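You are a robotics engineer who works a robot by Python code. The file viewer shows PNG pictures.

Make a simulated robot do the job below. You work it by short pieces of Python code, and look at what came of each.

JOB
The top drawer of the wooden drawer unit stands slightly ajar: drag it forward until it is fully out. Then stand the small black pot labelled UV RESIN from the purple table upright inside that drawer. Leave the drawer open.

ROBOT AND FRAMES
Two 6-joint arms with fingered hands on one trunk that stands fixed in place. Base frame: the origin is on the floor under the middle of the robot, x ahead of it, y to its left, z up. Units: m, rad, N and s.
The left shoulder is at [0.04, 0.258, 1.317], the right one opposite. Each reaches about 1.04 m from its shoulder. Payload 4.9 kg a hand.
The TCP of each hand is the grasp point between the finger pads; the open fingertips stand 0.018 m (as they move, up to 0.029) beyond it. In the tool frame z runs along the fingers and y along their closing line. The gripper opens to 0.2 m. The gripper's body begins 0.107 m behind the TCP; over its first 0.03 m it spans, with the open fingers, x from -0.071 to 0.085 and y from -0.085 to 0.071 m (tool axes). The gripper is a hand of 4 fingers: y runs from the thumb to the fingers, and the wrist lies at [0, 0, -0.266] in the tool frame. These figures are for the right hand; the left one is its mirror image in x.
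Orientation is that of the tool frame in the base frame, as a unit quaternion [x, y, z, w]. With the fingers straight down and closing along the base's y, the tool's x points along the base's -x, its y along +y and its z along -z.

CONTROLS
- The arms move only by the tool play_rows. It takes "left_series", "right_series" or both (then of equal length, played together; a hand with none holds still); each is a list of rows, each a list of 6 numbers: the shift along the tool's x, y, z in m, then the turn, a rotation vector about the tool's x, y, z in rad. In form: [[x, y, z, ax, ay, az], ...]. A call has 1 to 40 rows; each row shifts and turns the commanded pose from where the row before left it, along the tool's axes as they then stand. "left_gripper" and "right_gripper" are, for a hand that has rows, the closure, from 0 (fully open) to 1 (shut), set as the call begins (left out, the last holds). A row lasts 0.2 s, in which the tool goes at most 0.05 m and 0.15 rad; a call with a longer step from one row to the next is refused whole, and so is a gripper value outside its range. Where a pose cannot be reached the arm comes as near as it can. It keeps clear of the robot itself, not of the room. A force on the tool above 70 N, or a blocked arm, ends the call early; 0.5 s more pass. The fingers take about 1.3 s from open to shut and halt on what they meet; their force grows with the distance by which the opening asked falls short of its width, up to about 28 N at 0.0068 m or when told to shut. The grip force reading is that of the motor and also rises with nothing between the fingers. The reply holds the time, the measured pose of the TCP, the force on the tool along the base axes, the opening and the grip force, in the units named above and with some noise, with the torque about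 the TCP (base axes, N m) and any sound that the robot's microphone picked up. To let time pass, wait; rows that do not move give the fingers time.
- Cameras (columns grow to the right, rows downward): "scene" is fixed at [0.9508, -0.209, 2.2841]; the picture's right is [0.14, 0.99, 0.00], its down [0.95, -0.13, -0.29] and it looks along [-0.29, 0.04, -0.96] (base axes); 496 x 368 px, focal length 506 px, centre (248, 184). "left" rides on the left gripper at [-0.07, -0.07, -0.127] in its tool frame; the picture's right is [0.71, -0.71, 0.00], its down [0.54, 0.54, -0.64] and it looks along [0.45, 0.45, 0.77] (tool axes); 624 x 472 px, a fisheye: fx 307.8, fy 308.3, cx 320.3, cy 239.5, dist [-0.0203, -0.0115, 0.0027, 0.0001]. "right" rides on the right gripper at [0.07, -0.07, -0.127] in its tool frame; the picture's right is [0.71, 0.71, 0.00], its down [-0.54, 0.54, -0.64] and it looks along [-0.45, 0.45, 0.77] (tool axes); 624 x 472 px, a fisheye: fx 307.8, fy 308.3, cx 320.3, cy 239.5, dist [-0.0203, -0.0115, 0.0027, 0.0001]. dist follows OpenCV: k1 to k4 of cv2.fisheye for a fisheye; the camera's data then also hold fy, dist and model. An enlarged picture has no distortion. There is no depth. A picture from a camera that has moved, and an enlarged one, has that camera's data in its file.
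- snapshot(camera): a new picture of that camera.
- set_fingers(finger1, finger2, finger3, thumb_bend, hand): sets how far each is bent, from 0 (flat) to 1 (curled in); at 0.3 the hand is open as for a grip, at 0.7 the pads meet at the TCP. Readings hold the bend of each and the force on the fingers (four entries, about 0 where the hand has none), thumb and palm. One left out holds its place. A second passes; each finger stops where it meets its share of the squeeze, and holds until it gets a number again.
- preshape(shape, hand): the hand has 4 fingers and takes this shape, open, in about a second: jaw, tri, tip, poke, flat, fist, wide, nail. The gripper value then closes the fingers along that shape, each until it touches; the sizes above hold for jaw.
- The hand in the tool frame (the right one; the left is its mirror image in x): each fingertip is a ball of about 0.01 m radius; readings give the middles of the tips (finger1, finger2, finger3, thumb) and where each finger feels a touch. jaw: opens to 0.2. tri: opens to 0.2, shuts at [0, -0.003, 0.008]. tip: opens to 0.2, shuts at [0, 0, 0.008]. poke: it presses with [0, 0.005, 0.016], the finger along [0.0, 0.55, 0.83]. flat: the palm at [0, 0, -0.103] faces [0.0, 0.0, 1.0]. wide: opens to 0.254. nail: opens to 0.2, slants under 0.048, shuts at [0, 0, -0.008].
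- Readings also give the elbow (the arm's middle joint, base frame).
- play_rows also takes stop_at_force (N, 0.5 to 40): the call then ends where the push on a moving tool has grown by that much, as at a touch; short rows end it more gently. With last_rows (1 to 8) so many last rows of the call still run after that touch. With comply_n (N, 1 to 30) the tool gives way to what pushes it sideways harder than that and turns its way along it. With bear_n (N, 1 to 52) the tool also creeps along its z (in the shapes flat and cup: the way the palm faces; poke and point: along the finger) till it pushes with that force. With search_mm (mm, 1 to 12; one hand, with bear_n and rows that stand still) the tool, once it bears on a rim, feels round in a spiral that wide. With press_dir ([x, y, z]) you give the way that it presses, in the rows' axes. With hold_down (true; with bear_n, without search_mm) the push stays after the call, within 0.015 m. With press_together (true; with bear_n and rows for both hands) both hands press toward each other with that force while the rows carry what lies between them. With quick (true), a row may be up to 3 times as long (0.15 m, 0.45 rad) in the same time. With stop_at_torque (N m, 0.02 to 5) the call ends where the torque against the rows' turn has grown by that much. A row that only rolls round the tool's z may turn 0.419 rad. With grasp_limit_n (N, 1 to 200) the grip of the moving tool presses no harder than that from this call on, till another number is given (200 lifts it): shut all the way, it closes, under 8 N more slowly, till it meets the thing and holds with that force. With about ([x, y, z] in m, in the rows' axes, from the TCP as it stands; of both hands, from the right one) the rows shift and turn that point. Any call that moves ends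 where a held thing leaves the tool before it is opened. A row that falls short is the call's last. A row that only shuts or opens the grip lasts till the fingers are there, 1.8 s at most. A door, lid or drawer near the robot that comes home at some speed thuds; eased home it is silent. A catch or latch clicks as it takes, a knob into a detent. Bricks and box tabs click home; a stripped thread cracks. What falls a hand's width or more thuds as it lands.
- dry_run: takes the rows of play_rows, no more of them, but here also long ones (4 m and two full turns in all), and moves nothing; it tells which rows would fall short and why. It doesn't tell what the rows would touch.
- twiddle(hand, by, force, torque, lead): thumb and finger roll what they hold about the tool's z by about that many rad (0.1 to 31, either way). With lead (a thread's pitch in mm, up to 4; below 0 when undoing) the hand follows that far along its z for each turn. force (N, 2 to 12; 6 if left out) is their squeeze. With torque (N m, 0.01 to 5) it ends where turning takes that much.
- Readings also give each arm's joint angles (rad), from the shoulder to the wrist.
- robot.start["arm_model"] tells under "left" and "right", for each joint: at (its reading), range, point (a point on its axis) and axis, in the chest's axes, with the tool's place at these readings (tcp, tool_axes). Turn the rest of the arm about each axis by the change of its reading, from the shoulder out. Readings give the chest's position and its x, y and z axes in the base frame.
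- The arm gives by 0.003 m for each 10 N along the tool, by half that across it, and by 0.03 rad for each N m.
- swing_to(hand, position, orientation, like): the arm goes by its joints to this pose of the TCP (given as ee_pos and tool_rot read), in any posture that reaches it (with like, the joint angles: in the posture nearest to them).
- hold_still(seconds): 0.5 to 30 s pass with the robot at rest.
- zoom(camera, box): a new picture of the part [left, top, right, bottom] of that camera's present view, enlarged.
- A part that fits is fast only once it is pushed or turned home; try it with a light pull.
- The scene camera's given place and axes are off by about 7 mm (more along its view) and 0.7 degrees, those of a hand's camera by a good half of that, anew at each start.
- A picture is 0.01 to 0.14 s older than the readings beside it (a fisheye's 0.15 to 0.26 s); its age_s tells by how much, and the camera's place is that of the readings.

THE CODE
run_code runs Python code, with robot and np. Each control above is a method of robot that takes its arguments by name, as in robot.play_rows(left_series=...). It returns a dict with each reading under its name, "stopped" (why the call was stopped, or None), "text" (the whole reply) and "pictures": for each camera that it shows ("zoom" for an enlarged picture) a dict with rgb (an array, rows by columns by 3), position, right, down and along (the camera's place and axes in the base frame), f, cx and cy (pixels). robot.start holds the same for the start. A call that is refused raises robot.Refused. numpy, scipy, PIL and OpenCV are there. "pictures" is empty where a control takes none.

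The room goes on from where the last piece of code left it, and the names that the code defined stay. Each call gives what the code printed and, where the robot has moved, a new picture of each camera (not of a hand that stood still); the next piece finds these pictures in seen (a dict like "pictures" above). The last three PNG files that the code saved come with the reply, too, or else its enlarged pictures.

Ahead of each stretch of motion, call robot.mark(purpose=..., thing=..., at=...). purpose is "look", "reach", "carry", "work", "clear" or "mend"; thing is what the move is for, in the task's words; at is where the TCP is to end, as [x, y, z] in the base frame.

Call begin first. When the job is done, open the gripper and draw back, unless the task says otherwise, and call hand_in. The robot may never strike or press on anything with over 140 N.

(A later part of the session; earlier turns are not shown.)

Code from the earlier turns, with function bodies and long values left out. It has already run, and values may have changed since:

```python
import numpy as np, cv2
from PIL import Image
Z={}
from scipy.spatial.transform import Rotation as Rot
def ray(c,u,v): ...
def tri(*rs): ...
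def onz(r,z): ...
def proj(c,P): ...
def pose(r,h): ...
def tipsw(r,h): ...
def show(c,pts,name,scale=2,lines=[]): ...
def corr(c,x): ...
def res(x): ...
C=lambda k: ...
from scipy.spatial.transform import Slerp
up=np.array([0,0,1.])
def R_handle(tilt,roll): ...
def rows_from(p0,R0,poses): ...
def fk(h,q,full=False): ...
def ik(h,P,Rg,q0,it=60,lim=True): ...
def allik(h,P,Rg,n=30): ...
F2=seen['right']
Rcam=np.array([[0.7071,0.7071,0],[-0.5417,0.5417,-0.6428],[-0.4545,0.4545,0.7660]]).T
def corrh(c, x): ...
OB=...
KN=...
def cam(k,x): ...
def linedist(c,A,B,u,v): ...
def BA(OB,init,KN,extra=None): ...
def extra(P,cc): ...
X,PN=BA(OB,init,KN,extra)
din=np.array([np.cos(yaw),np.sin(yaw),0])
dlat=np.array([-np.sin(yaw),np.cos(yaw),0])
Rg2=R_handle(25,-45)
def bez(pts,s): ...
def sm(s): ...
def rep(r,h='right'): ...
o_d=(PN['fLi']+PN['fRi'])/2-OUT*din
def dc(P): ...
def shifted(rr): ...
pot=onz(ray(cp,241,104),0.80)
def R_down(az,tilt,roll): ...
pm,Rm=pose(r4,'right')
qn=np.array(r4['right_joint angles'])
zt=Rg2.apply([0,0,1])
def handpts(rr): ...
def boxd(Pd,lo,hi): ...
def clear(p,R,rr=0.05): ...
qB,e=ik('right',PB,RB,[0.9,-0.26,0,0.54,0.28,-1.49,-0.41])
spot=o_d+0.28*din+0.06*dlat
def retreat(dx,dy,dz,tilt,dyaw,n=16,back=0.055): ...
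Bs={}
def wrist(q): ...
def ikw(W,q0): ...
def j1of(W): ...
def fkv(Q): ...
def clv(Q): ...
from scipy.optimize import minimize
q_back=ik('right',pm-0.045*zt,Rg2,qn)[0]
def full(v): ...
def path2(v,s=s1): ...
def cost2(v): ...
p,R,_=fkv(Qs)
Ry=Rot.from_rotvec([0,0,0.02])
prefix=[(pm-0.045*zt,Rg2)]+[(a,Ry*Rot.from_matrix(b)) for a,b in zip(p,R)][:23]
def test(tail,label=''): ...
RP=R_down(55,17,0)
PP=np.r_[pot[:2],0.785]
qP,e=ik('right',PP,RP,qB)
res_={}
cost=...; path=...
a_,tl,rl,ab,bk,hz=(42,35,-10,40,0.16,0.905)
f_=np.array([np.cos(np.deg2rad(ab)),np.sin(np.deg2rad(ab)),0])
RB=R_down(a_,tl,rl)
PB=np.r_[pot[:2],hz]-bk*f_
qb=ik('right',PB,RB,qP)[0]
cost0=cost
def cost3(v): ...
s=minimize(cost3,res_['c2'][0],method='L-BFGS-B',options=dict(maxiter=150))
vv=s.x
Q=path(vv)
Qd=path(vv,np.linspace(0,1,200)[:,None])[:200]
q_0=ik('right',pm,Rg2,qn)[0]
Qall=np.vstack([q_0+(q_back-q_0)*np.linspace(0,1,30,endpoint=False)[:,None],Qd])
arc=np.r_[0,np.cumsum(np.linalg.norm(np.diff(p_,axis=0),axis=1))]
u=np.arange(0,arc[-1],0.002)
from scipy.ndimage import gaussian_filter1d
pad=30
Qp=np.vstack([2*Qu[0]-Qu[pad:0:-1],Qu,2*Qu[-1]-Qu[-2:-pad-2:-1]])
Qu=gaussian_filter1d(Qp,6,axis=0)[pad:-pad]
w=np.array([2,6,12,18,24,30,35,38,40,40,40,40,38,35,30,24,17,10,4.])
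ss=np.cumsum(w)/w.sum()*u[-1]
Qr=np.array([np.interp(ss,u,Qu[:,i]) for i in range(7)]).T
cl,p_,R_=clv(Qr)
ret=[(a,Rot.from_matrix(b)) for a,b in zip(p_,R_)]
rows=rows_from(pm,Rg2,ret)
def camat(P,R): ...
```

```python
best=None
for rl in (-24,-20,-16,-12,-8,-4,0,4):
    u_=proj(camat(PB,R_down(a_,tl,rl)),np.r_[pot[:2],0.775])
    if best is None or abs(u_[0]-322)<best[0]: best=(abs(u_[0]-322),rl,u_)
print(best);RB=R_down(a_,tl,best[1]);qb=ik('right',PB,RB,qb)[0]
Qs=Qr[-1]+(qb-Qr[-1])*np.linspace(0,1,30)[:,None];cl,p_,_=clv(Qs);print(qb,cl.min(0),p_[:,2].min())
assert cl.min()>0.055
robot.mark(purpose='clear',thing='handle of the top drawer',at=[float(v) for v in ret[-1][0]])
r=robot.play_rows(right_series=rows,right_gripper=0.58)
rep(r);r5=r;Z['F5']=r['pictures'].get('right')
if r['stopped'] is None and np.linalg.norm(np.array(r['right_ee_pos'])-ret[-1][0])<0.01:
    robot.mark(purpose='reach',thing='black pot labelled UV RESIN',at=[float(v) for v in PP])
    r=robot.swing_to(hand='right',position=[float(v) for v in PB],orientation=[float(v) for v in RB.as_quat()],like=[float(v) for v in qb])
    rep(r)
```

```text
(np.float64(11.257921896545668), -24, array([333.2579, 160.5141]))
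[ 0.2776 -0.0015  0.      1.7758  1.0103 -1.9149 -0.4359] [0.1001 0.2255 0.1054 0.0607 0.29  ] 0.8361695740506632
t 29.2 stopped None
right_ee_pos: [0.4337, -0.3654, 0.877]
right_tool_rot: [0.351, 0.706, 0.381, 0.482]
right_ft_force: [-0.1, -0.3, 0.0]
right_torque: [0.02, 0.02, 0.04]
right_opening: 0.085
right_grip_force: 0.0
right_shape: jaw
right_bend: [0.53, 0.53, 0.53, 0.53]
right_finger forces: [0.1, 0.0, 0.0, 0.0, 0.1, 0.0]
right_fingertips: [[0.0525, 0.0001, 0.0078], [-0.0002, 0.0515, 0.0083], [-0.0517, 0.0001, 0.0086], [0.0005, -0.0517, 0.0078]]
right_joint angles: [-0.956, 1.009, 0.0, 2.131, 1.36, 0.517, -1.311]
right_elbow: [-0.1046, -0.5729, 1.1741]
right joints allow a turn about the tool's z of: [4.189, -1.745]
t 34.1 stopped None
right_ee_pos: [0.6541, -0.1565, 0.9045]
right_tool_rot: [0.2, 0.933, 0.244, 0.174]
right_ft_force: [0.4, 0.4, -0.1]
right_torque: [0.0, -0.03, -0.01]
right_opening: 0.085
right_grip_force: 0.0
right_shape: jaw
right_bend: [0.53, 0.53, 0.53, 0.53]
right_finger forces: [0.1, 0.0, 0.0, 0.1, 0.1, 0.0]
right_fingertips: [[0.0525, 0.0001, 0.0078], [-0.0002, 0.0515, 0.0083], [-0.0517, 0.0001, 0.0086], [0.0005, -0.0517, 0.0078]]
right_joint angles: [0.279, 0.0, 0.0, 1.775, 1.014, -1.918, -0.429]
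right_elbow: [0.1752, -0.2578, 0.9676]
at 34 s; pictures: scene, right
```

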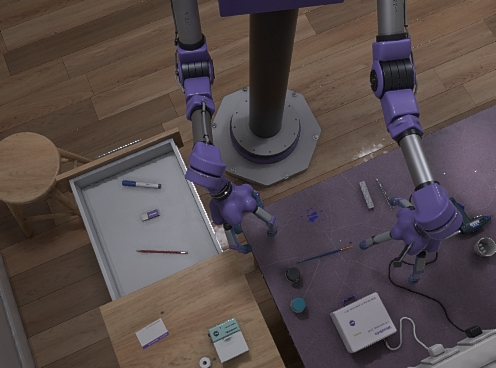

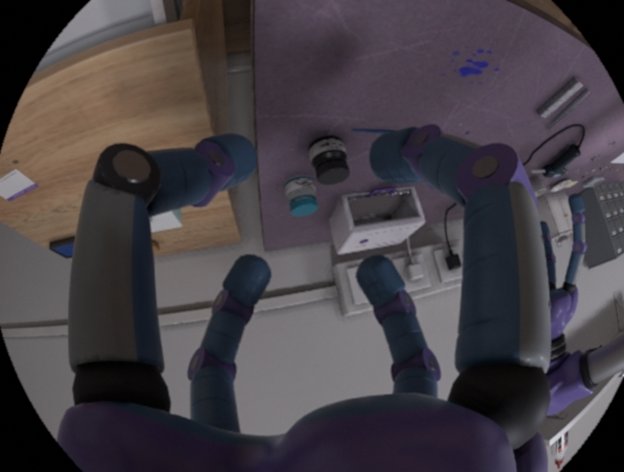

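```python
r6=r;Z['F6']=seen['right']
Z['r6_p']=robot.zoom(camera='right',box=[275,120,385,225])['pictures']['zoom']
Z['r6_t']=robot.zoom(camera='right',box=[300,128,360,190])['pictures']['zoom']
Z['s6_st']=robot.zoom(camera='scene',box=[0,120,130,240])['pictures']['zoom']
def bright(c,g=1.6): return np.clip(255*(c['rgb']/255.)**(1/g),0,255).astype(np.uint8)
Image.fromarray(bright(Z['r6_p'])).resize((1248,1248),Image.BICUBIC).save('a.png')
Image.fromarray(bright(Z['r6_t'])[::-1,::-1]).save('b.png')
a=Z['s5_st']['rgb'].astype(int);b=Z['s6_st']['rgb'].astype(int)
Image.fromarray(np.clip(np.abs(a-b)*4,0,255).astype(np.uint8)).save('c.png')
print({a:v for a,v in Z['r6_p'].items() if a!='rgb'})
```

```text
{'position': array([ 0.5219, -0.2293,  0.956 ]), 'right': array([-0.404 ,  0.8905,  0.2092]), 'down': array([ 0.3499, -0.0609,  0.9349]), 'along': array([ 0.8452,  0.4508, -0.287 ]), 'f': 1629.7, 'cx': 255.4, 'cy': 689.7, 'age_s': 0.194}
at 34 s; pictures: a.png, b.png, c.png
```

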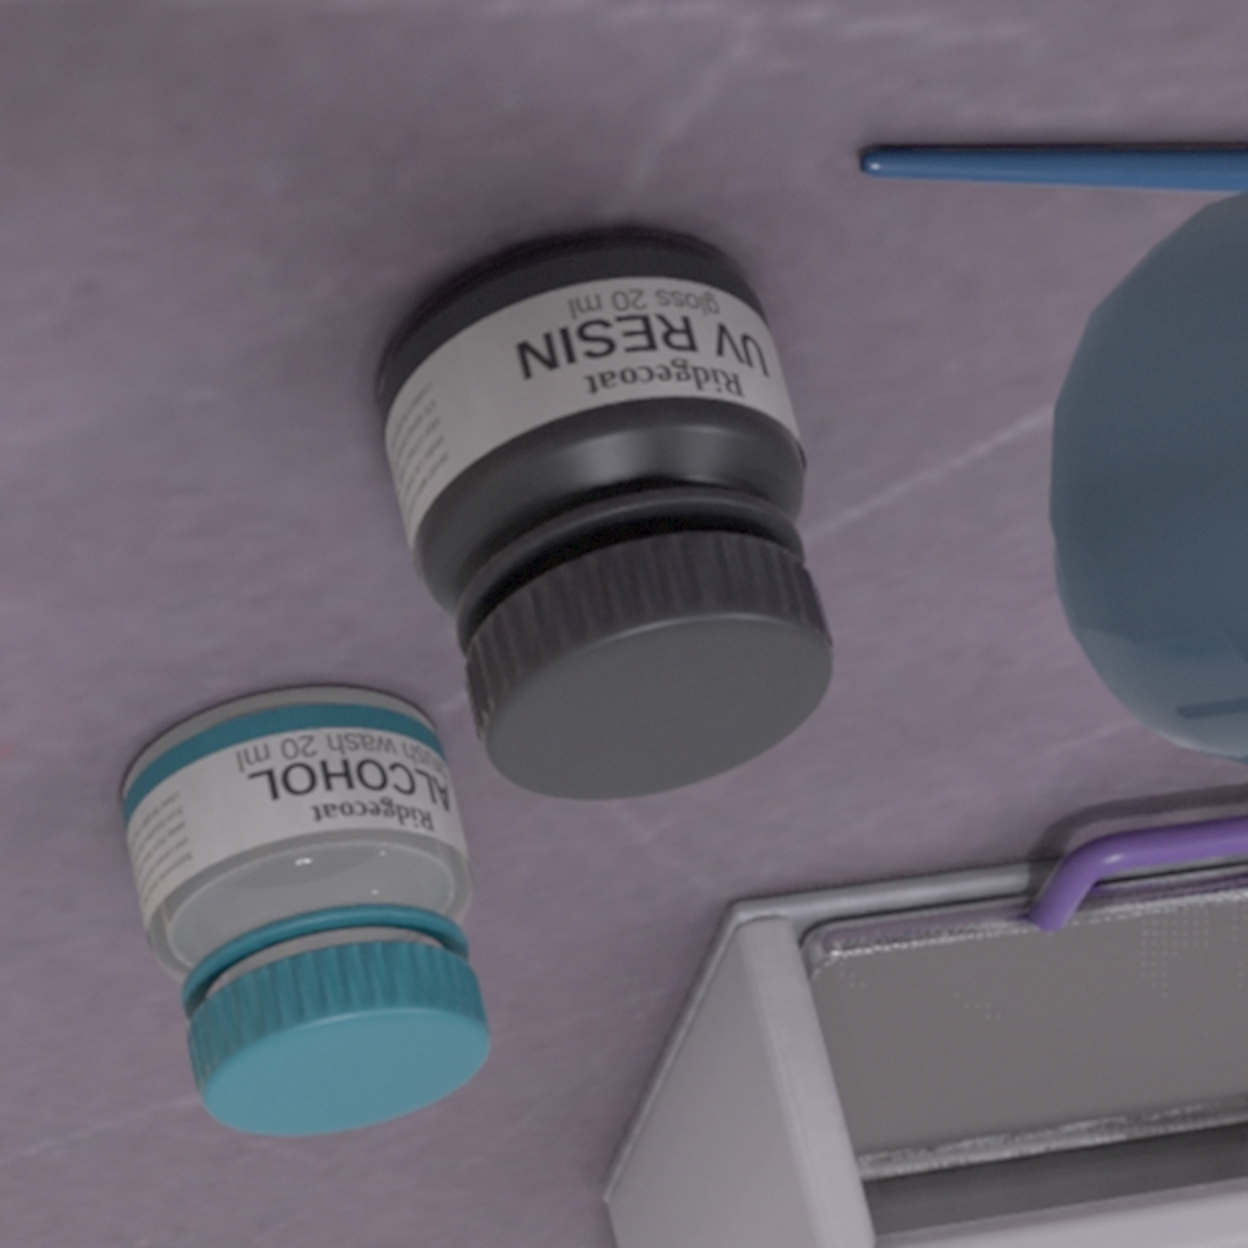

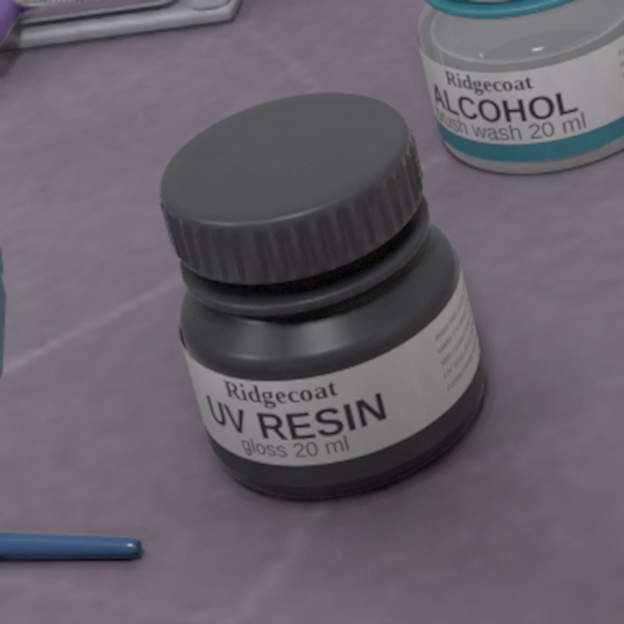

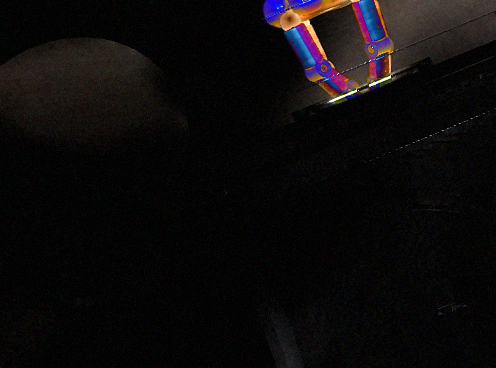

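```python
OB2=dict(OB);init2=dict(PN)
OB2.update({'pot':[('s_pot2',241,104.5,1.5),('r6_p',657/2,706/2,2)],'teal':[('s_pot2',271.5,279.5,1.5),('r6_p',345/2,1071/2,2)],'br':[('s_pot2',256,46,2),('r6_p',866/2,162/2,2)]})
init2.update(pot=pot,teal=np.array([0.866,-0.05,0.8]),br=np.array([0.738,-0.034,0.755]))
X2,PN2=BA(OB2,init2,KN,extra)
c=cam('r6_p',X2);pt=PN2['pot']
def circ(rad,zz,ctr=pt): return [np.array([ctr[0]+rad*np.cos(t),ctr[1]+rad*np.sin(t),zz]) for t in np.linspace(0,2*np.pi,60)]
def fitcirc(c,uv,r0,z0,ctr):
    def f(x):
        Cc=np.array([proj(c,P) for P in [np.array([ctr[0]+x[0]*np.cos(t),ctr[1]+x[0]*np.sin(t),x[1]]) for t in np.linspace(0,2*np.pi,720)]])
        return [np.linalg.norm(Cc-np.array(w)/2,axis=1).min() for w in uv]
    s=minimize(lambda x:np.sum(np.square(f(x/1000))),[r0*1000,z0*1000],method='Nelder-Mead',options=dict(xatol=0.05,fatol=0.05));return s.x/1000
rings={'cap top':([(483,740),(833,668),(680,616),(600,799),(540,660),(760,762)],0.019,pt[2]),
'cap bottom':([(467,665),(560,570),(700,532),(802,565)],0.019,pt[2]-0.012),
'collar':([(458,630),(560,520),(690,487),(800,535)],0.018,pt[2]-0.017),
'label top':([(414,545),(500,445),(650,400),(760,408),(799,440)],0.0215,pt[2]-0.028),
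'label bottom':([(386,420),(480,320),(640,277),(740,300)],0.0215,pt[2]-0.045),
'foot':([(378,385),(470,275),(620,228),(720,250)],0.021,pt[2]-0.052)}
L=[]
for k,(uv,r0,z0) in rings.items():
    x=fitcirc(c,uv,r0,z0,pt);print(k,x);L.append(circ(*x))
cc=dict(c);cc['rgb']=bright(c);show(cc,[pt],'a.png',2,L)
```

```text
cost 15.80721706454313 x [ 0.0008  0.0094  0.0042 -0.0003 -0.0013 -0.0015  0.001   0.0099  0.0013
  0.0027 -0.0029  0.0047 -0.0006] maxres 1.9735551993886788
hL [ 0.6545 -0.54    0.6228] [0.0012 0.0007 0.0008]
hR [ 0.6071 -0.3789  0.6227] [0.0011 0.0008 0.0008]
fLo [ 0.73   -0.6571  0.6933] [0.0014 0.0013 0.001 ]
fRo [ 0.6075 -0.2407  0.6933] [0.0014 0.0013 0.001 ]
fLi [ 0.7462 -0.6534  0.6933] [0.0015 0.0013 0.0011]
fRi [ 0.6229 -0.2352  0.6933] [0.0014 0.0014 0.0012]
tL [ 0.7872 -0.6406  0.7185] [0.0014 0.0013 0.0011]
tR [ 0.6648 -0.2225  0.7185] [0.0014 0.0013 0.0011]
knot [ 0.8289 -0.4544  0.7185] [0.0016 0.0014 0.0012]
pot [ 0.7766 -0.0519  0.7943] [0.001  0.0008 0.001 ]
teal [ 0.8657 -0.0511  0.7936] [0.0011 0.0008 0.001 ]
br [ 0.7421 -0.0344  0.7517] [0.0011 0.001  0.0012]
cap top [0.0188 0.7948]
cap bottom [0.0184 0.7858]
collar [0.0185 0.7807]
label top [0.0215 0.772 ]
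label bottom [0.0215 0.7578]
foot [0.0208 0.7515]
at 34 s; pictures: a.png
```

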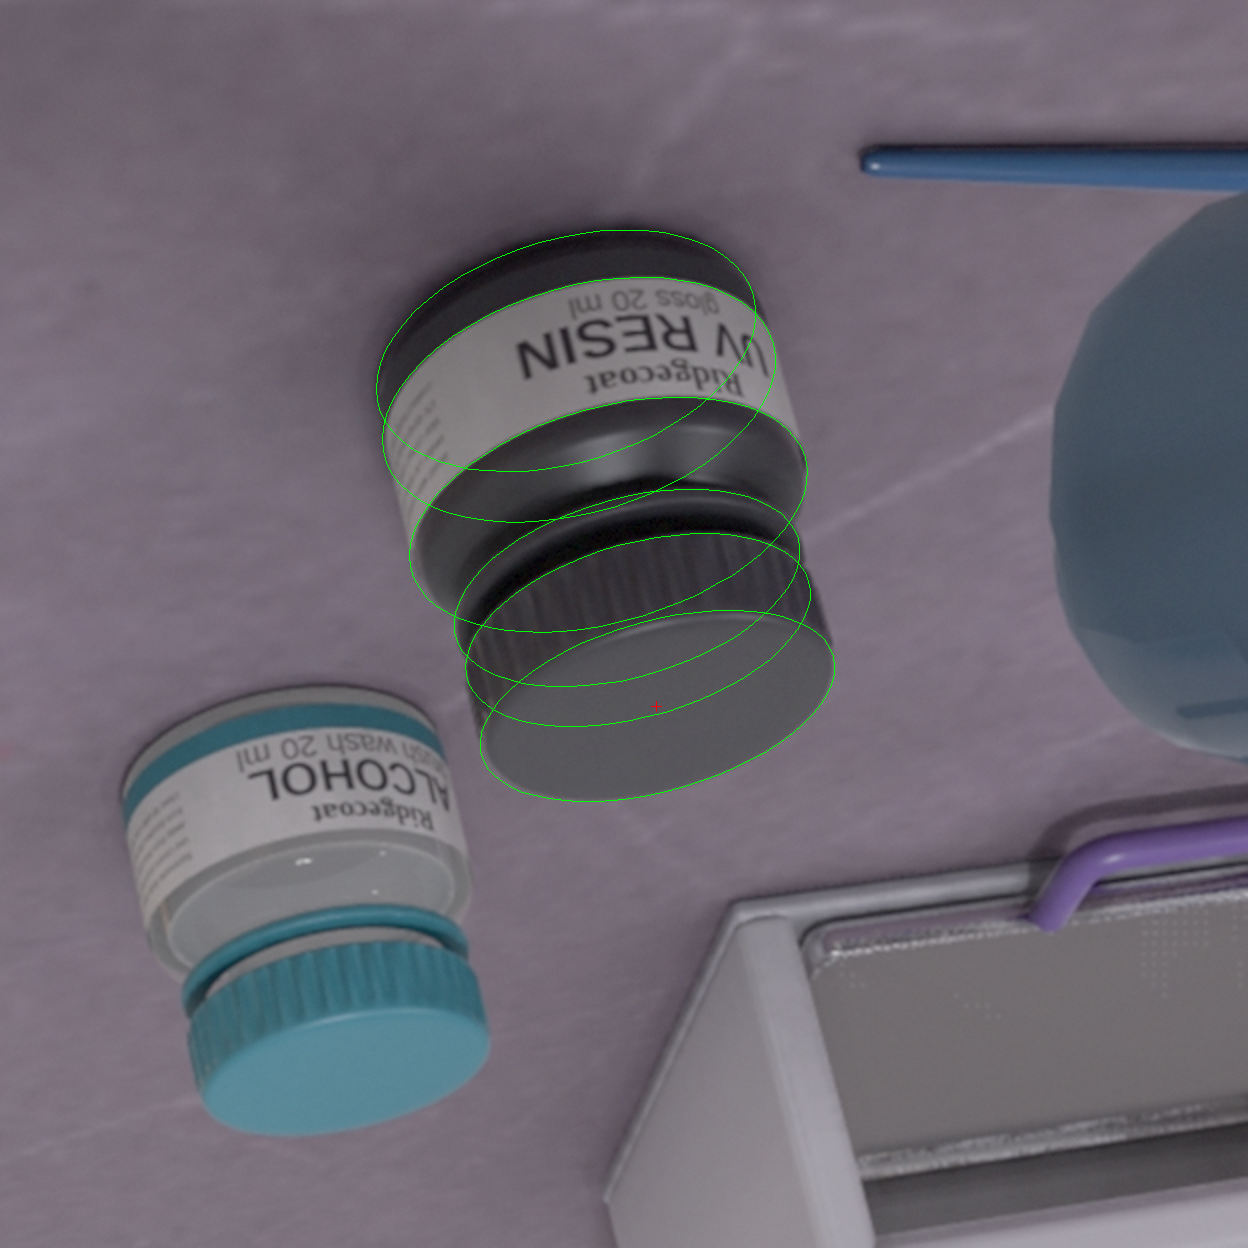

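```python
RP=R_down(55,17,0);zp=RP.apply([0,0,1])
PP=np.r_[pt[:2],0.7803]-0.008*zp
print(PP,ik('right',PP,RP,qP))
n=15;w=np.sin(np.pi*(np.arange(n)+0.5)/n)**1.3*np.linspace(1.3,0.7,n);ss=np.cumsum(w)/w.sum()
sl=Slerp([0,1],Rot.concatenate([RB,RP]))
poses=[(bez([PB,PP-0.10*zp+0.005*up,PP-0.06*zp,PP],s),sl(sm(min(1,s/0.8)))) for s in ss]
rows=rows_from(PB,RB,poses);q=qb
for (P,Q),row in zip(poses,rows):
    q,e=ik('right',P,Q,q);T=P+Q.apply([[0.046,0,0.008],[0,0.046,0.008],[-0.046,0,0.008],[0,-0.046,0.008]])
    dpot=np.hypot(np.maximum(np.linalg.norm(T[:,:2]-pt[:2],axis=1)-0.0215,0),np.maximum(T[:,2]-0.795,0)).min()-0.012
    print(P.round(3),np.linalg.norm(row[:3]).round(3),np.linalg.norm(row[3:]).round(3),q.round(2),round(dpot,3),(T[:,2].min()-0.762).round(3))
t=robot.dry_run(right_series=rows)['text'];print(t)
assert t.startswith('every row')
robot.mark(purpose='reach',thing='black pot labelled UV RESIN',at=[float(v) for v in PP])
r=robot.play_rows(right_series=rows,right_gripper=0.64)
rep(r);cmd=(PP,RP);r7=r
Z['r7']=robot.zoom(camera='right',box=[210,130,430,330])['pictures']['zoom']
c=cam('r7',X2);cc=dict(c);cc['rgb']=bright(c);show(cc,tipsw(r,'right')+[pt],'a.png',2,[circ(0.0188,0.7948),circ(0.0215,0.772),circ(0.0208,0.7515)])
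```

```text
[ 0.7753 -0.0539  0.788 ] (array([ 0.8811, -0.1961,  0.    ,  0.5917,  0.5395, -1.5211, -0.3947]), np.float64(7.293705137597145e-07))
[ 0.657 -0.154  0.905] 0.003 0.0 [ 0.28 -0.01  0.    1.77  1.   -1.91 -0.44] 0.149 0.112
[ 0.666 -0.147  0.903] 0.012 0.003 [ 0.31 -0.03  0.    1.73  0.98 -1.9  -0.45] 0.141 0.11
[ 0.682 -0.135  0.9  ] 0.02 0.013 [ 0.35 -0.06  0.    1.67  0.93 -1.88 -0.46] 0.127 0.107
[ 0.701 -0.121  0.894] 0.024 0.032 [ 0.41 -0.1   0.    1.57  0.87 -1.87 -0.46] 0.111 0.102
[ 0.72  -0.106  0.886] 0.026 0.057 [ 0.48 -0.14  0.    1.45  0.81 -1.86 -0.43] 0.094 0.095
[ 0.737 -0.092  0.875] 0.024 0.077 [ 0.57 -0.16  0.    1.31  0.75 -1.85 -0.39] 0.076 0.086
[ 0.75  -0.081  0.862] 0.022 0.083 [ 0.65 -0.18  0.    1.15  0.7  -1.84 -0.34] 0.058 0.075
[ 0.759 -0.073  0.848] 0.019 0.07 [ 0.73 -0.19  0.    1.    0.66 -1.8  -0.31] 0.042 0.063
[ 0.765 -0.067  0.833] 0.017 0.043 [ 0.79 -0.19  0.    0.86  0.62 -1.75 -0.3 ] 0.028 0.05
[ 0.769 -0.062  0.819] 0.015 0.012 [ 0.82 -0.2   0.    0.77  0.6  -1.68 -0.32] 0.018 0.036
[ 0.772 -0.059  0.807] 0.013 0.0 [ 0.84 -0.2   0.    0.71  0.57 -1.62 -0.35] 0.012 0.024
[ 0.774 -0.056  0.798] 0.01 0.0 [ 0.86 -0.2   0.    0.66  0.56 -1.58 -0.37] 0.009 0.015
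[ 0.775 -0.055  0.792] 0.006 0.0 [ 0.87 -0.2   0.    0.62  0.55 -1.54 -0.39] 0.009 0.009
[ 0.775 -0.054  0.789] 0.003 0.0 [ 0.88 -0.2   0.    0.6   0.54 -1.53 -0.39] 0.01 0.006
[ 0.775 -0.054  0.788] 0.001 0.0 [ 0.88 -0.2   0.    0.59  0.54 -1.52 -0.39] 0.01 0.005
every row is in reach
right fingertips at the last pose, as now bent (base frame): [[0.734, -0.022, 0.78], [0.805, -0.011, 0.795], [0.819, -0.082, 0.78], [0.748, -0.093, 0.765]]
t 37.5 stopped None
right_ee_pos: [0.7743, -0.0536, 0.7869]
right_tool_rot: [0.297, 0.943, 0.14, 0.046]
right_ft_force: [0.6, 0.3, 0.9]
right_torque: [0.06, -0.02, 0.01]
right_opening: 0.0711
right_grip_force: 0.0
right_shape: jaw
right_bend: [0.56, 0.56, 0.56, 0.56]
right_finger forces: [0.0, 0.0, 0.0, 0.1, 0.0, 0.1]
right_fingertips: [[0.0445, -0.0002, 0.0082], [0.0, 0.0461, 0.0088], [-0.0465, -0.0001, 0.0076], [0.0, -0.0452, 0.0084]]
right_joint angles: [0.881, -0.197, 0.0, 0.588, 0.534, -1.517, -0.396]
right_elbow: [0.3426, -0.187, 1.1038]
right joints allow a turn about the tool's z of: [3.316, -2.618]
at 38 s; pictures: scene, right, a.png
```

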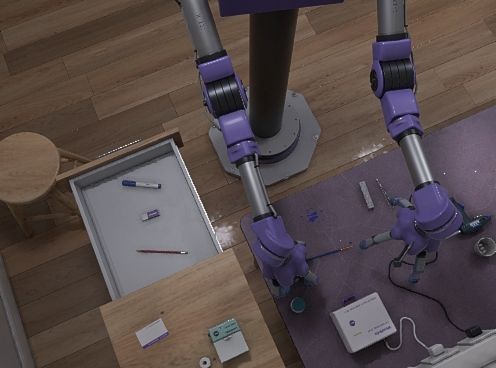

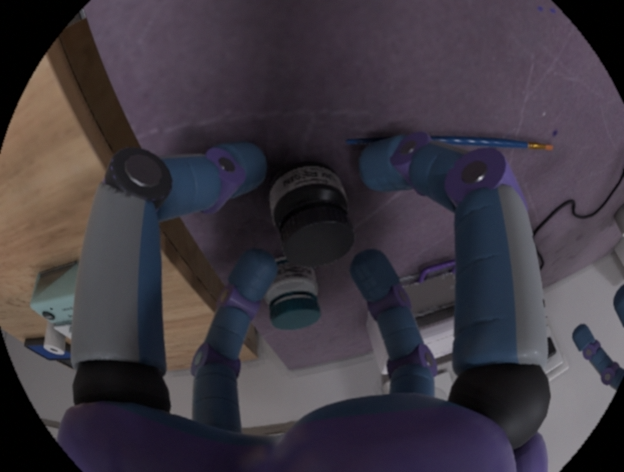

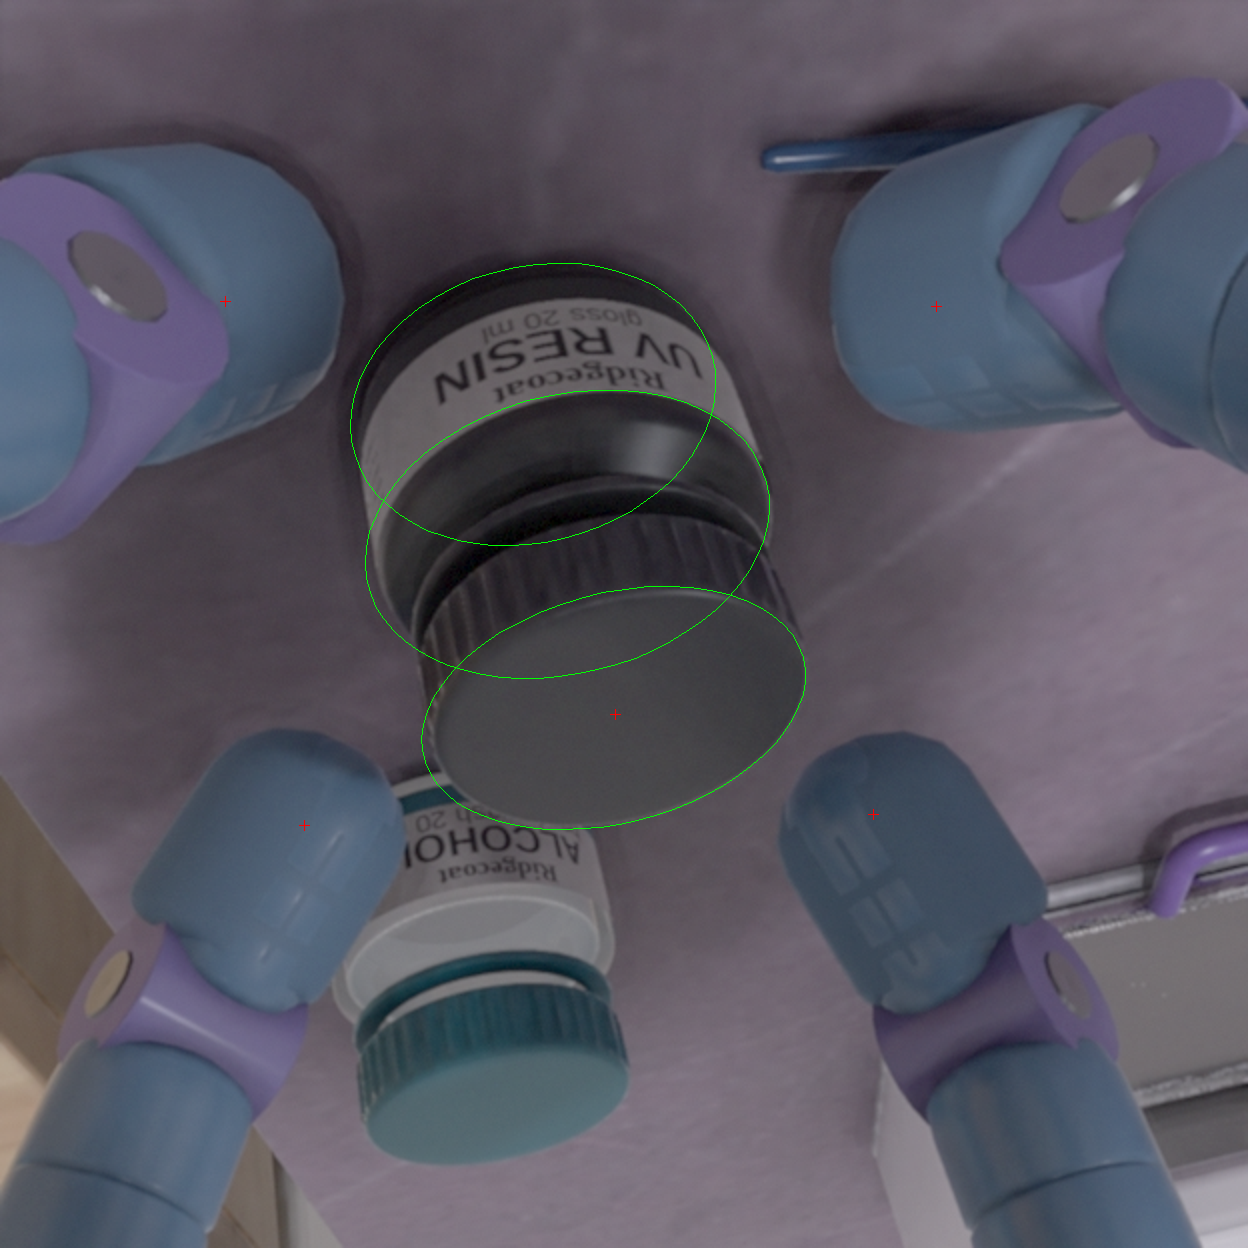

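```python
robot.mark(purpose='reach',thing='black pot labelled UV RESIN: grip it',at=[float(v) for v in PP])
r=robot.play_rows(right_series=[[0]*6],right_gripper=1.0,grasp_limit_n=10)
rep(r);r8=r
Z['r8']=robot.zoom(camera='right',box=[210,130,430,330])['pictures']['zoom']
c=cam('r8',X2);cc=dict(c);cc['rgb']=bright(c);show(cc,tipsw(r,'right')+[pt],'a.png',2,[circ(0.0188,0.7948),circ(0.0215,0.772),circ(0.0208,0.7515)])
print(np.array(tipsw(r,'right')))
```

```text
t 39.5 stopped None
right_ee_pos: [0.7741, -0.0534, 0.7873]
right_tool_rot: [0.297, 0.943, 0.14, 0.046]
right_ft_force: [0.3, 0.5, 1.2]
right_mean force: [-0.12, 0.11, 0.29]
right_torque: [0.02, 0.01, 0.0]
right_opening: 0.0371
right_grip_force: 6.9
right_shape: jaw
right_bend: [0.63, 0.63, 0.63, 0.62]
right_finger forces: [1.9, 2.2, 2.4, 0.1, 1.7, 0.1]
right_fingertips: [[0.0261, -0.0002, 0.0083], [-0.0002, 0.028, 0.0074], [-0.0258, 0.0006, 0.008], [0.0003, -0.0297, 0.0084]]
right_touch: [[0.0198, -0.0015, 0.0132], [-0.0006, 0.02, 0.0059], [-0.0199, -0.0023, 0.0142], [-0.0008, -0.0224, 0.0102]]
right_joint angles: [0.88, -0.197, 0.0, 0.59, 0.534, -1.518, -0.396]
right_elbow: [0.3426, -0.187, 1.1038]
right joints allow a turn about the tool's z of: [3.316, -2.618]
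[[ 0.754  -0.0366  0.7792]
 [ 0.7909 -0.0298  0.7884]
 [ 0.7969 -0.0658  0.7799]
 [ 0.759  -0.0745  0.7706]]
at 39 s; pictures: scene, right, a.png
```

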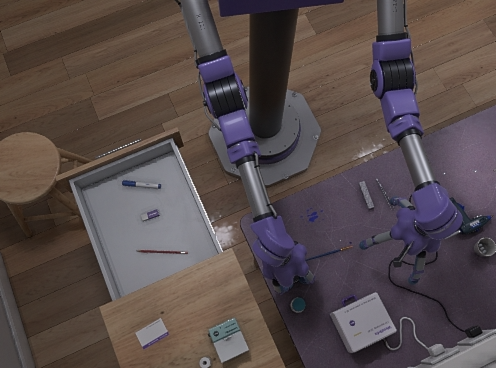

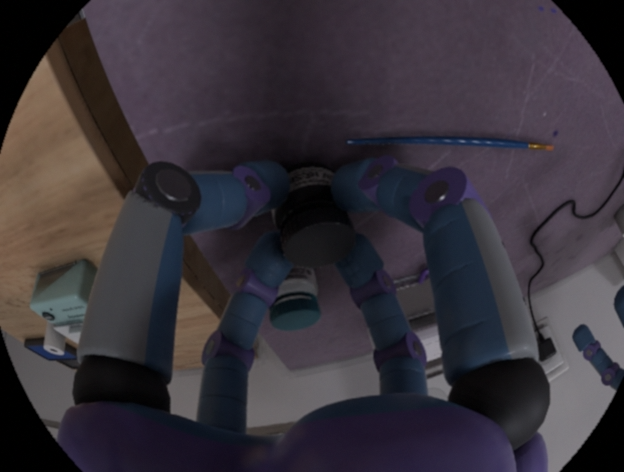

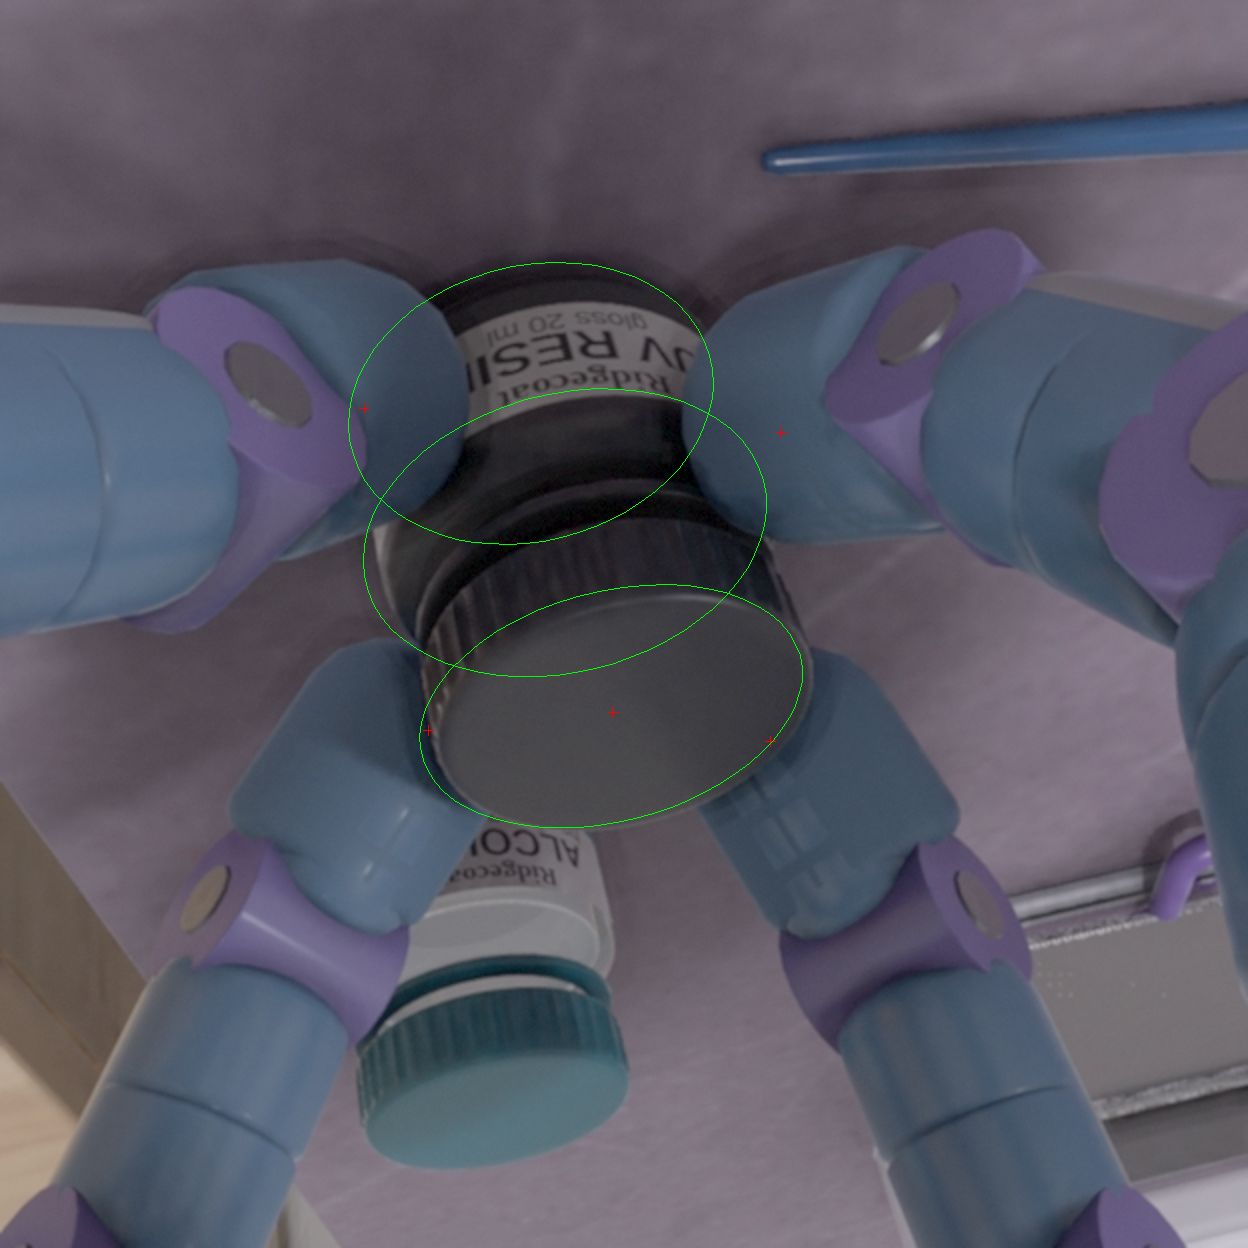

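```python
spot=o_d+0.28*din+0.06*dlat;print(spot)
PL=PP+np.array([-0.006,-0.010,0.05])
w=np.array([2,5,9,12,11,7,3.]);ss=np.cumsum(w)/w.sum()
poses=[(bez([PP,PP+0.03*up,PL],s),RP) for s in ss]
robot.mark(purpose='carry',thing='black pot labelled UV RESIN, into the top drawer',at=[float(spot[0]),float(spot[1]),0.621])
r=robot.play_rows(right_series=rows_from(PP,RP,poses))
rep(r);r9=r;cmd=(PL,RP)
Z['r9']=robot.zoom(camera='right',box=[210,130,430,330])['pictures']['zoom']
def held(rr,P):
    p8,R8=pose(r8,'right');p,R=pose(rr,'right');return p+R.apply(R8.inv().apply(np.array(P)-p8))
c=cam('r9',X2);cc=dict(c);cc['rgb']=bright(c);show(cc,tipsw(r,'right'),'a.png',2,[[held(r,P) for P in L] for L in (circ(0.0188,0.7948),circ(0.0215,0.772),circ(0.0208,0.7515))])
```

```text
[ 0.5481 -0.4218  0.    ]
t 41.3 stopped None
right_ee_pos: [0.7692, -0.0623, 0.8376]
right_tool_rot: [0.297, 0.943, 0.14, 0.046]
right_ft_force: [0.4, -0.5, -0.3]
right_torque: [-0.03, 0.0, -0.01]
right_opening: 0.0359
right_grip_force: 10.1
right_shape: jaw
right_bend: [0.64, 0.64, 0.65, 0.62]
right_finger forces: [7.1, 8.0, 8.7, 0.0, 7.6, 0.1]
right_fingertips: [[0.0245, 0.0002, 0.007], [0.0001, 0.0262, 0.0078], [-0.0244, 0.0002, 0.0081], [-0.0001, -0.0289, 0.0089]]
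right_touch: [[0.0191, -0.0016, 0.0093], [-0.0008, 0.0188, 0.0064], [-0.0177, -0.001, 0.0101], [-0.0003, -0.0216, 0.0096]]
right_joint angles: [0.817, -0.201, 0.0, 0.829, 0.616, -1.747, -0.291]
right_elbow: [0.3301, -0.1829, 1.0867]
right joints allow a turn about the tool's z of: [3.142, -2.618]
at 41 s; pictures: scene, right, a.png
```

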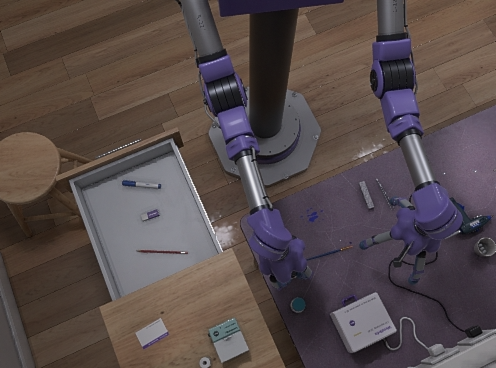

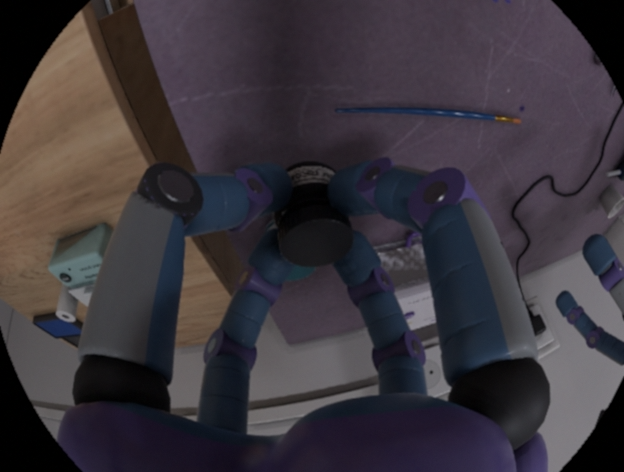

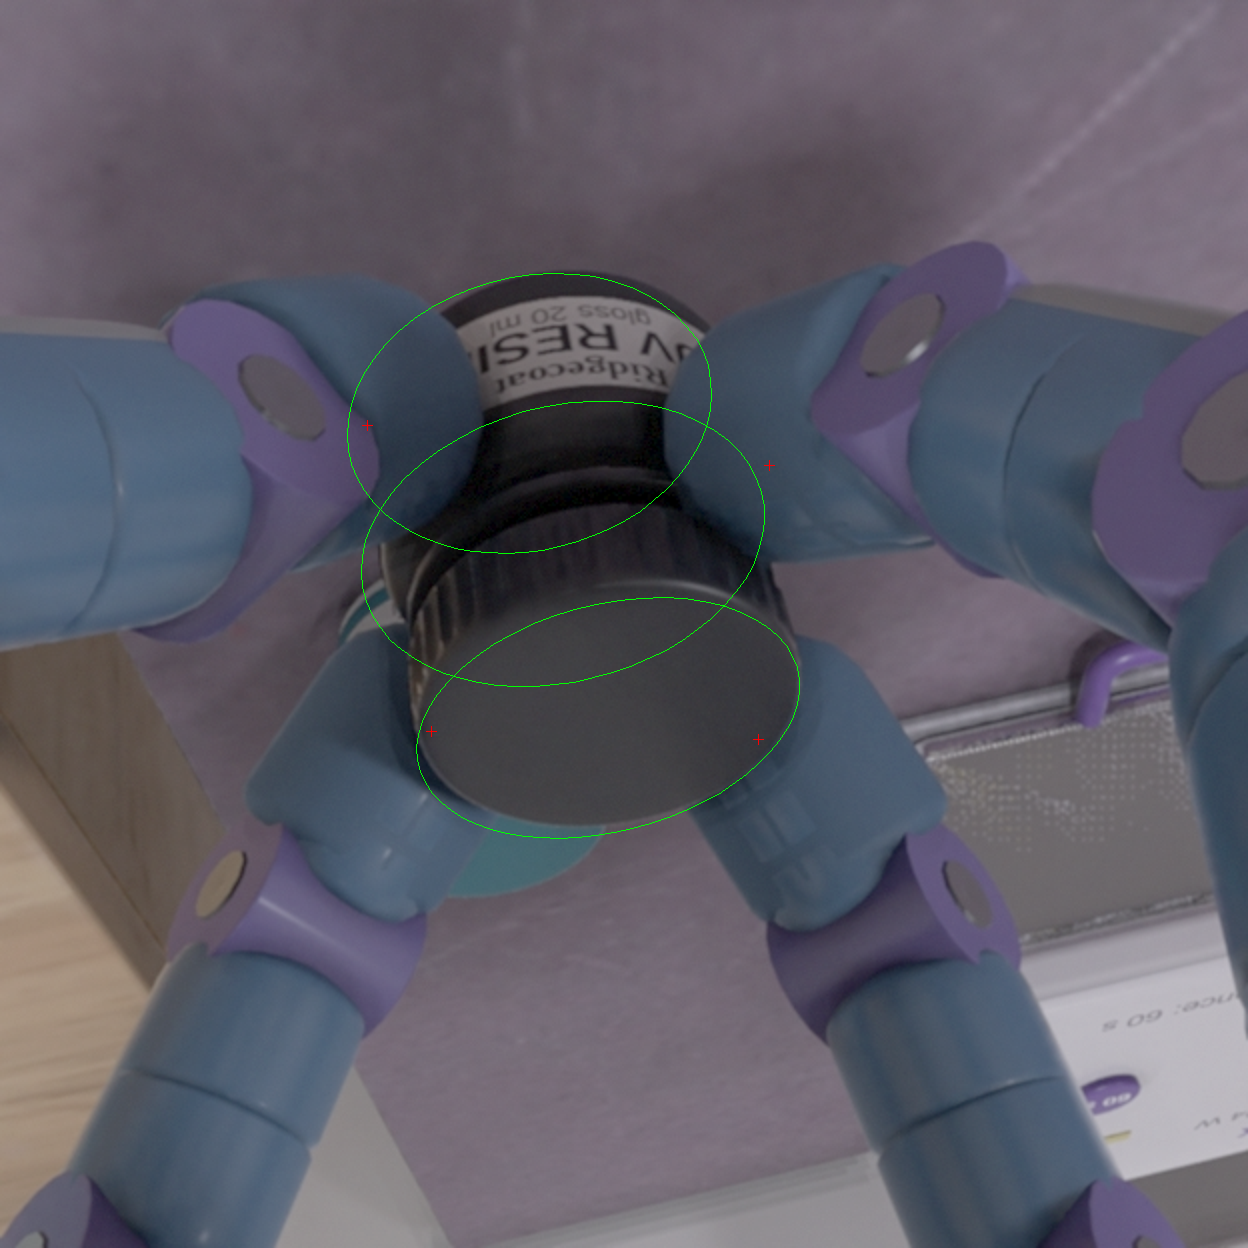

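```python
PH=np.r_[spot[:2]-0.008*zp[:2],0.645]
n=22;w=np.sin(np.pi*(np.arange(n)+0.5)/n)**1.2*np.linspace(1.2,0.8,n);ss=np.cumsum(w)/w.sum()
ctrl=[PL,PL+np.array([-0.08,-0.14,0.025]),np.r_[PH[:2]+[0.0,0.0],0.86],PH]
dense=np.array([bez(ctrl,s) for s in np.linspace(0,1,400)]);arc=np.r_[0,np.cumsum(np.linalg.norm(np.diff(dense,axis=0),axis=1))]
poses=[(np.array([np.interp(s*arc[-1],arc,dense[:,i]) for i in range(3)]),RP) for s in ss]
rows=rows_from(PL,RP,poses);q=np.array(r9['right_joint angles'])
for (P,Q),row in zip(poses,rows):
    q,e=ik('right',P,Q,q);W=np.vstack([P+Q.apply(handpts(0.03)),P-0.038*up]);D=np.array([dc(w_) for w_ in W])
    print(P.round(3),np.linalg.norm(row[:3]).round(3),q.round(2),np.round([boxd(D,[0,0.175,0.55],[0.45,0.19,0.662]),boxd(D,[0.445,-0.22,0],[1.05,0.22,0.72]),boxd(D,[0.36,0.275,0],[1.2,1.5,0.75])],3))
t=robot.dry_run(right_series=rows)['text'];print(t)
assert t.startswith('every row')
r=robot.play_rows(right_series=rows)
rep(r);r10=r;cmd=(PH,RP)
Z['r10']=robot.zoom(camera='right',box=[210,130,430,330])['pictures']['zoom']
c=cam('r10',X2);cc=dict(c);cc['rgb']=bright(c);show(cc,tipsw(r,'right'),'a.png',2,[[held(r,P) for P in L] for L in (circ(0.0188,0.7948),circ(0.0215,0.772),circ(0.0208,0.7515))])
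```

```text
[ 0.768 -0.066  0.838] 0.002 [ 0.81 -0.2   0.    0.84  0.63 -1.76 -0.29] [0.228 0.144 0.05 ]
[ 0.765 -0.072  0.839] 0.007 [ 0.79 -0.19  0.    0.87  0.64 -1.78 -0.28] [0.226 0.141 0.051]
[ 0.758 -0.083  0.841] 0.013 [ 0.76 -0.18  0.    0.94  0.67 -1.83 -0.27] [0.222 0.134 0.053]
[ 0.748 -0.1    0.843] 0.019 [ 0.72 -0.16  0.    1.02  0.71 -1.88 -0.26] [0.217 0.126 0.055]
[ 0.736 -0.121  0.846] 0.025 [ 0.67 -0.13  0.    1.11  0.76 -1.95 -0.24] [0.204 0.116 0.058]
[ 0.721 -0.146  0.848] 0.029 [ 0.62 -0.09  0.    1.2   0.83 -2.01 -0.22] [0.186 0.106 0.06 ]
[ 0.703 -0.175  0.849] 0.034 [ 0.57 -0.04  0.    1.29  0.91 -2.07 -0.2 ] [0.169 0.096 0.064]
[ 0.684 -0.206  0.848] 0.037 [ 0.51  0.02  0.    1.38  1.   -2.12 -0.18] [0.154 0.09  0.076]
[ 0.664 -0.24   0.845] 0.039 [ 0.46  0.1   0.    1.45  1.09 -2.15 -0.16] [0.145 0.087 0.092]
[ 0.642 -0.273  0.838] 0.04 [ 0.4   0.18  0.    1.51  1.17 -2.15 -0.16] [0.138 0.087 0.11 ]
[ 0.621 -0.307  0.828] 0.041 [ 0.33  0.27  0.    1.55  1.24 -2.12 -0.18] [0.13  0.093 0.122]
[ 0.602 -0.338  0.813] 0.04 [ 0.27  0.36  0.    1.57  1.29 -2.05 -0.23] [0.123 0.105 0.138]
[ 0.584 -0.365  0.793] 0.038 [ 0.22  0.43  0.    1.57  1.32 -1.96 -0.29] [0.117 0.114 0.157]
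[ 0.57  -0.388  0.769] 0.036 [ 0.17  0.48  0.    1.54  1.32 -1.87 -0.37] [0.112 0.121 0.172]
[ 0.56  -0.404  0.743] 0.032 [ 0.14  0.5   0.    1.5   1.3  -1.79 -0.44] [0.105 0.127 0.172]
[ 0.553 -0.414  0.717] 0.028 [ 0.12  0.5   0.    1.44  1.28 -1.71 -0.51] [0.096 0.125 0.173]
[ 0.55  -0.419  0.694] 0.024 [ 0.12  0.49  0.    1.39  1.25 -1.66 -0.58] [0.092 0.12  0.174]
[ 0.548 -0.422  0.675] 0.019 [ 0.12  0.48  0.    1.34  1.22 -1.61 -0.63] [0.084 0.117 0.176]
[ 0.547 -0.423  0.661] 0.014 [ 0.13  0.46  0.    1.3   1.2  -1.58 -0.67] [0.075 0.115 0.177]
[ 0.547 -0.424  0.652] 0.01 [ 0.13  0.45  0.    1.27  1.18 -1.55 -0.69] [0.07  0.115 0.177]
[ 0.547 -0.424  0.646] 0.005 [ 0.14  0.45  0.    1.25  1.17 -1.54 -0.7 ] [0.067 0.115 0.177]
[ 0.547 -0.424  0.645] 0.001 [ 0.14  0.45  0.    1.25  1.17 -1.54 -0.71] [0.067 0.115 0.177]
every row is in reach
right fingertips at the last pose, as now bent (base frame): [[0.528, -0.408, 0.638], [0.563, -0.401, 0.645], [0.568, -0.436, 0.637], [0.532, -0.445, 0.629]]
t 46.2 stopped None
right_ee_pos: [0.545, -0.4247, 0.6461]
right_tool_rot: [0.296, 0.944, 0.141, 0.044]
right_ft_force: [-0.3, -1.0, -0.4]
right_torque: [-0.02, 0.04, 0.01]
right_opening: 0.0365
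right_grip_force: 9.9
right_shape: jaw
right_bend: [0.64, 0.65, 0.65, 0.62]
right_finger forces: [9.2, 6.2, 11.3, 0.1, 5.4, 0.0]
right_fingertips: [[0.0251, -0.0008, 0.0066], [0.0014, 0.0234, 0.0065], [-0.0221, -0.001, 0.007], [0.0, -0.0251, 0.0063]]
right_touch: [[0.0194, -0.0011, 0.0073], [-0.0004, 0.0168, 0.0036], [-0.0167, -0.0001, 0.0076], [-0.0004, -0.0185, 0.0054]]
right_joint angles: [0.138, 0.449, 0.0, 1.251, 1.176, -1.539, -0.707]
right_elbow: [0.1171, -0.4193, 0.9881]
right joints allow a turn about the tool's z of: [3.665, -2.269]
at 46 s; pictures: scene, right, a.png
```

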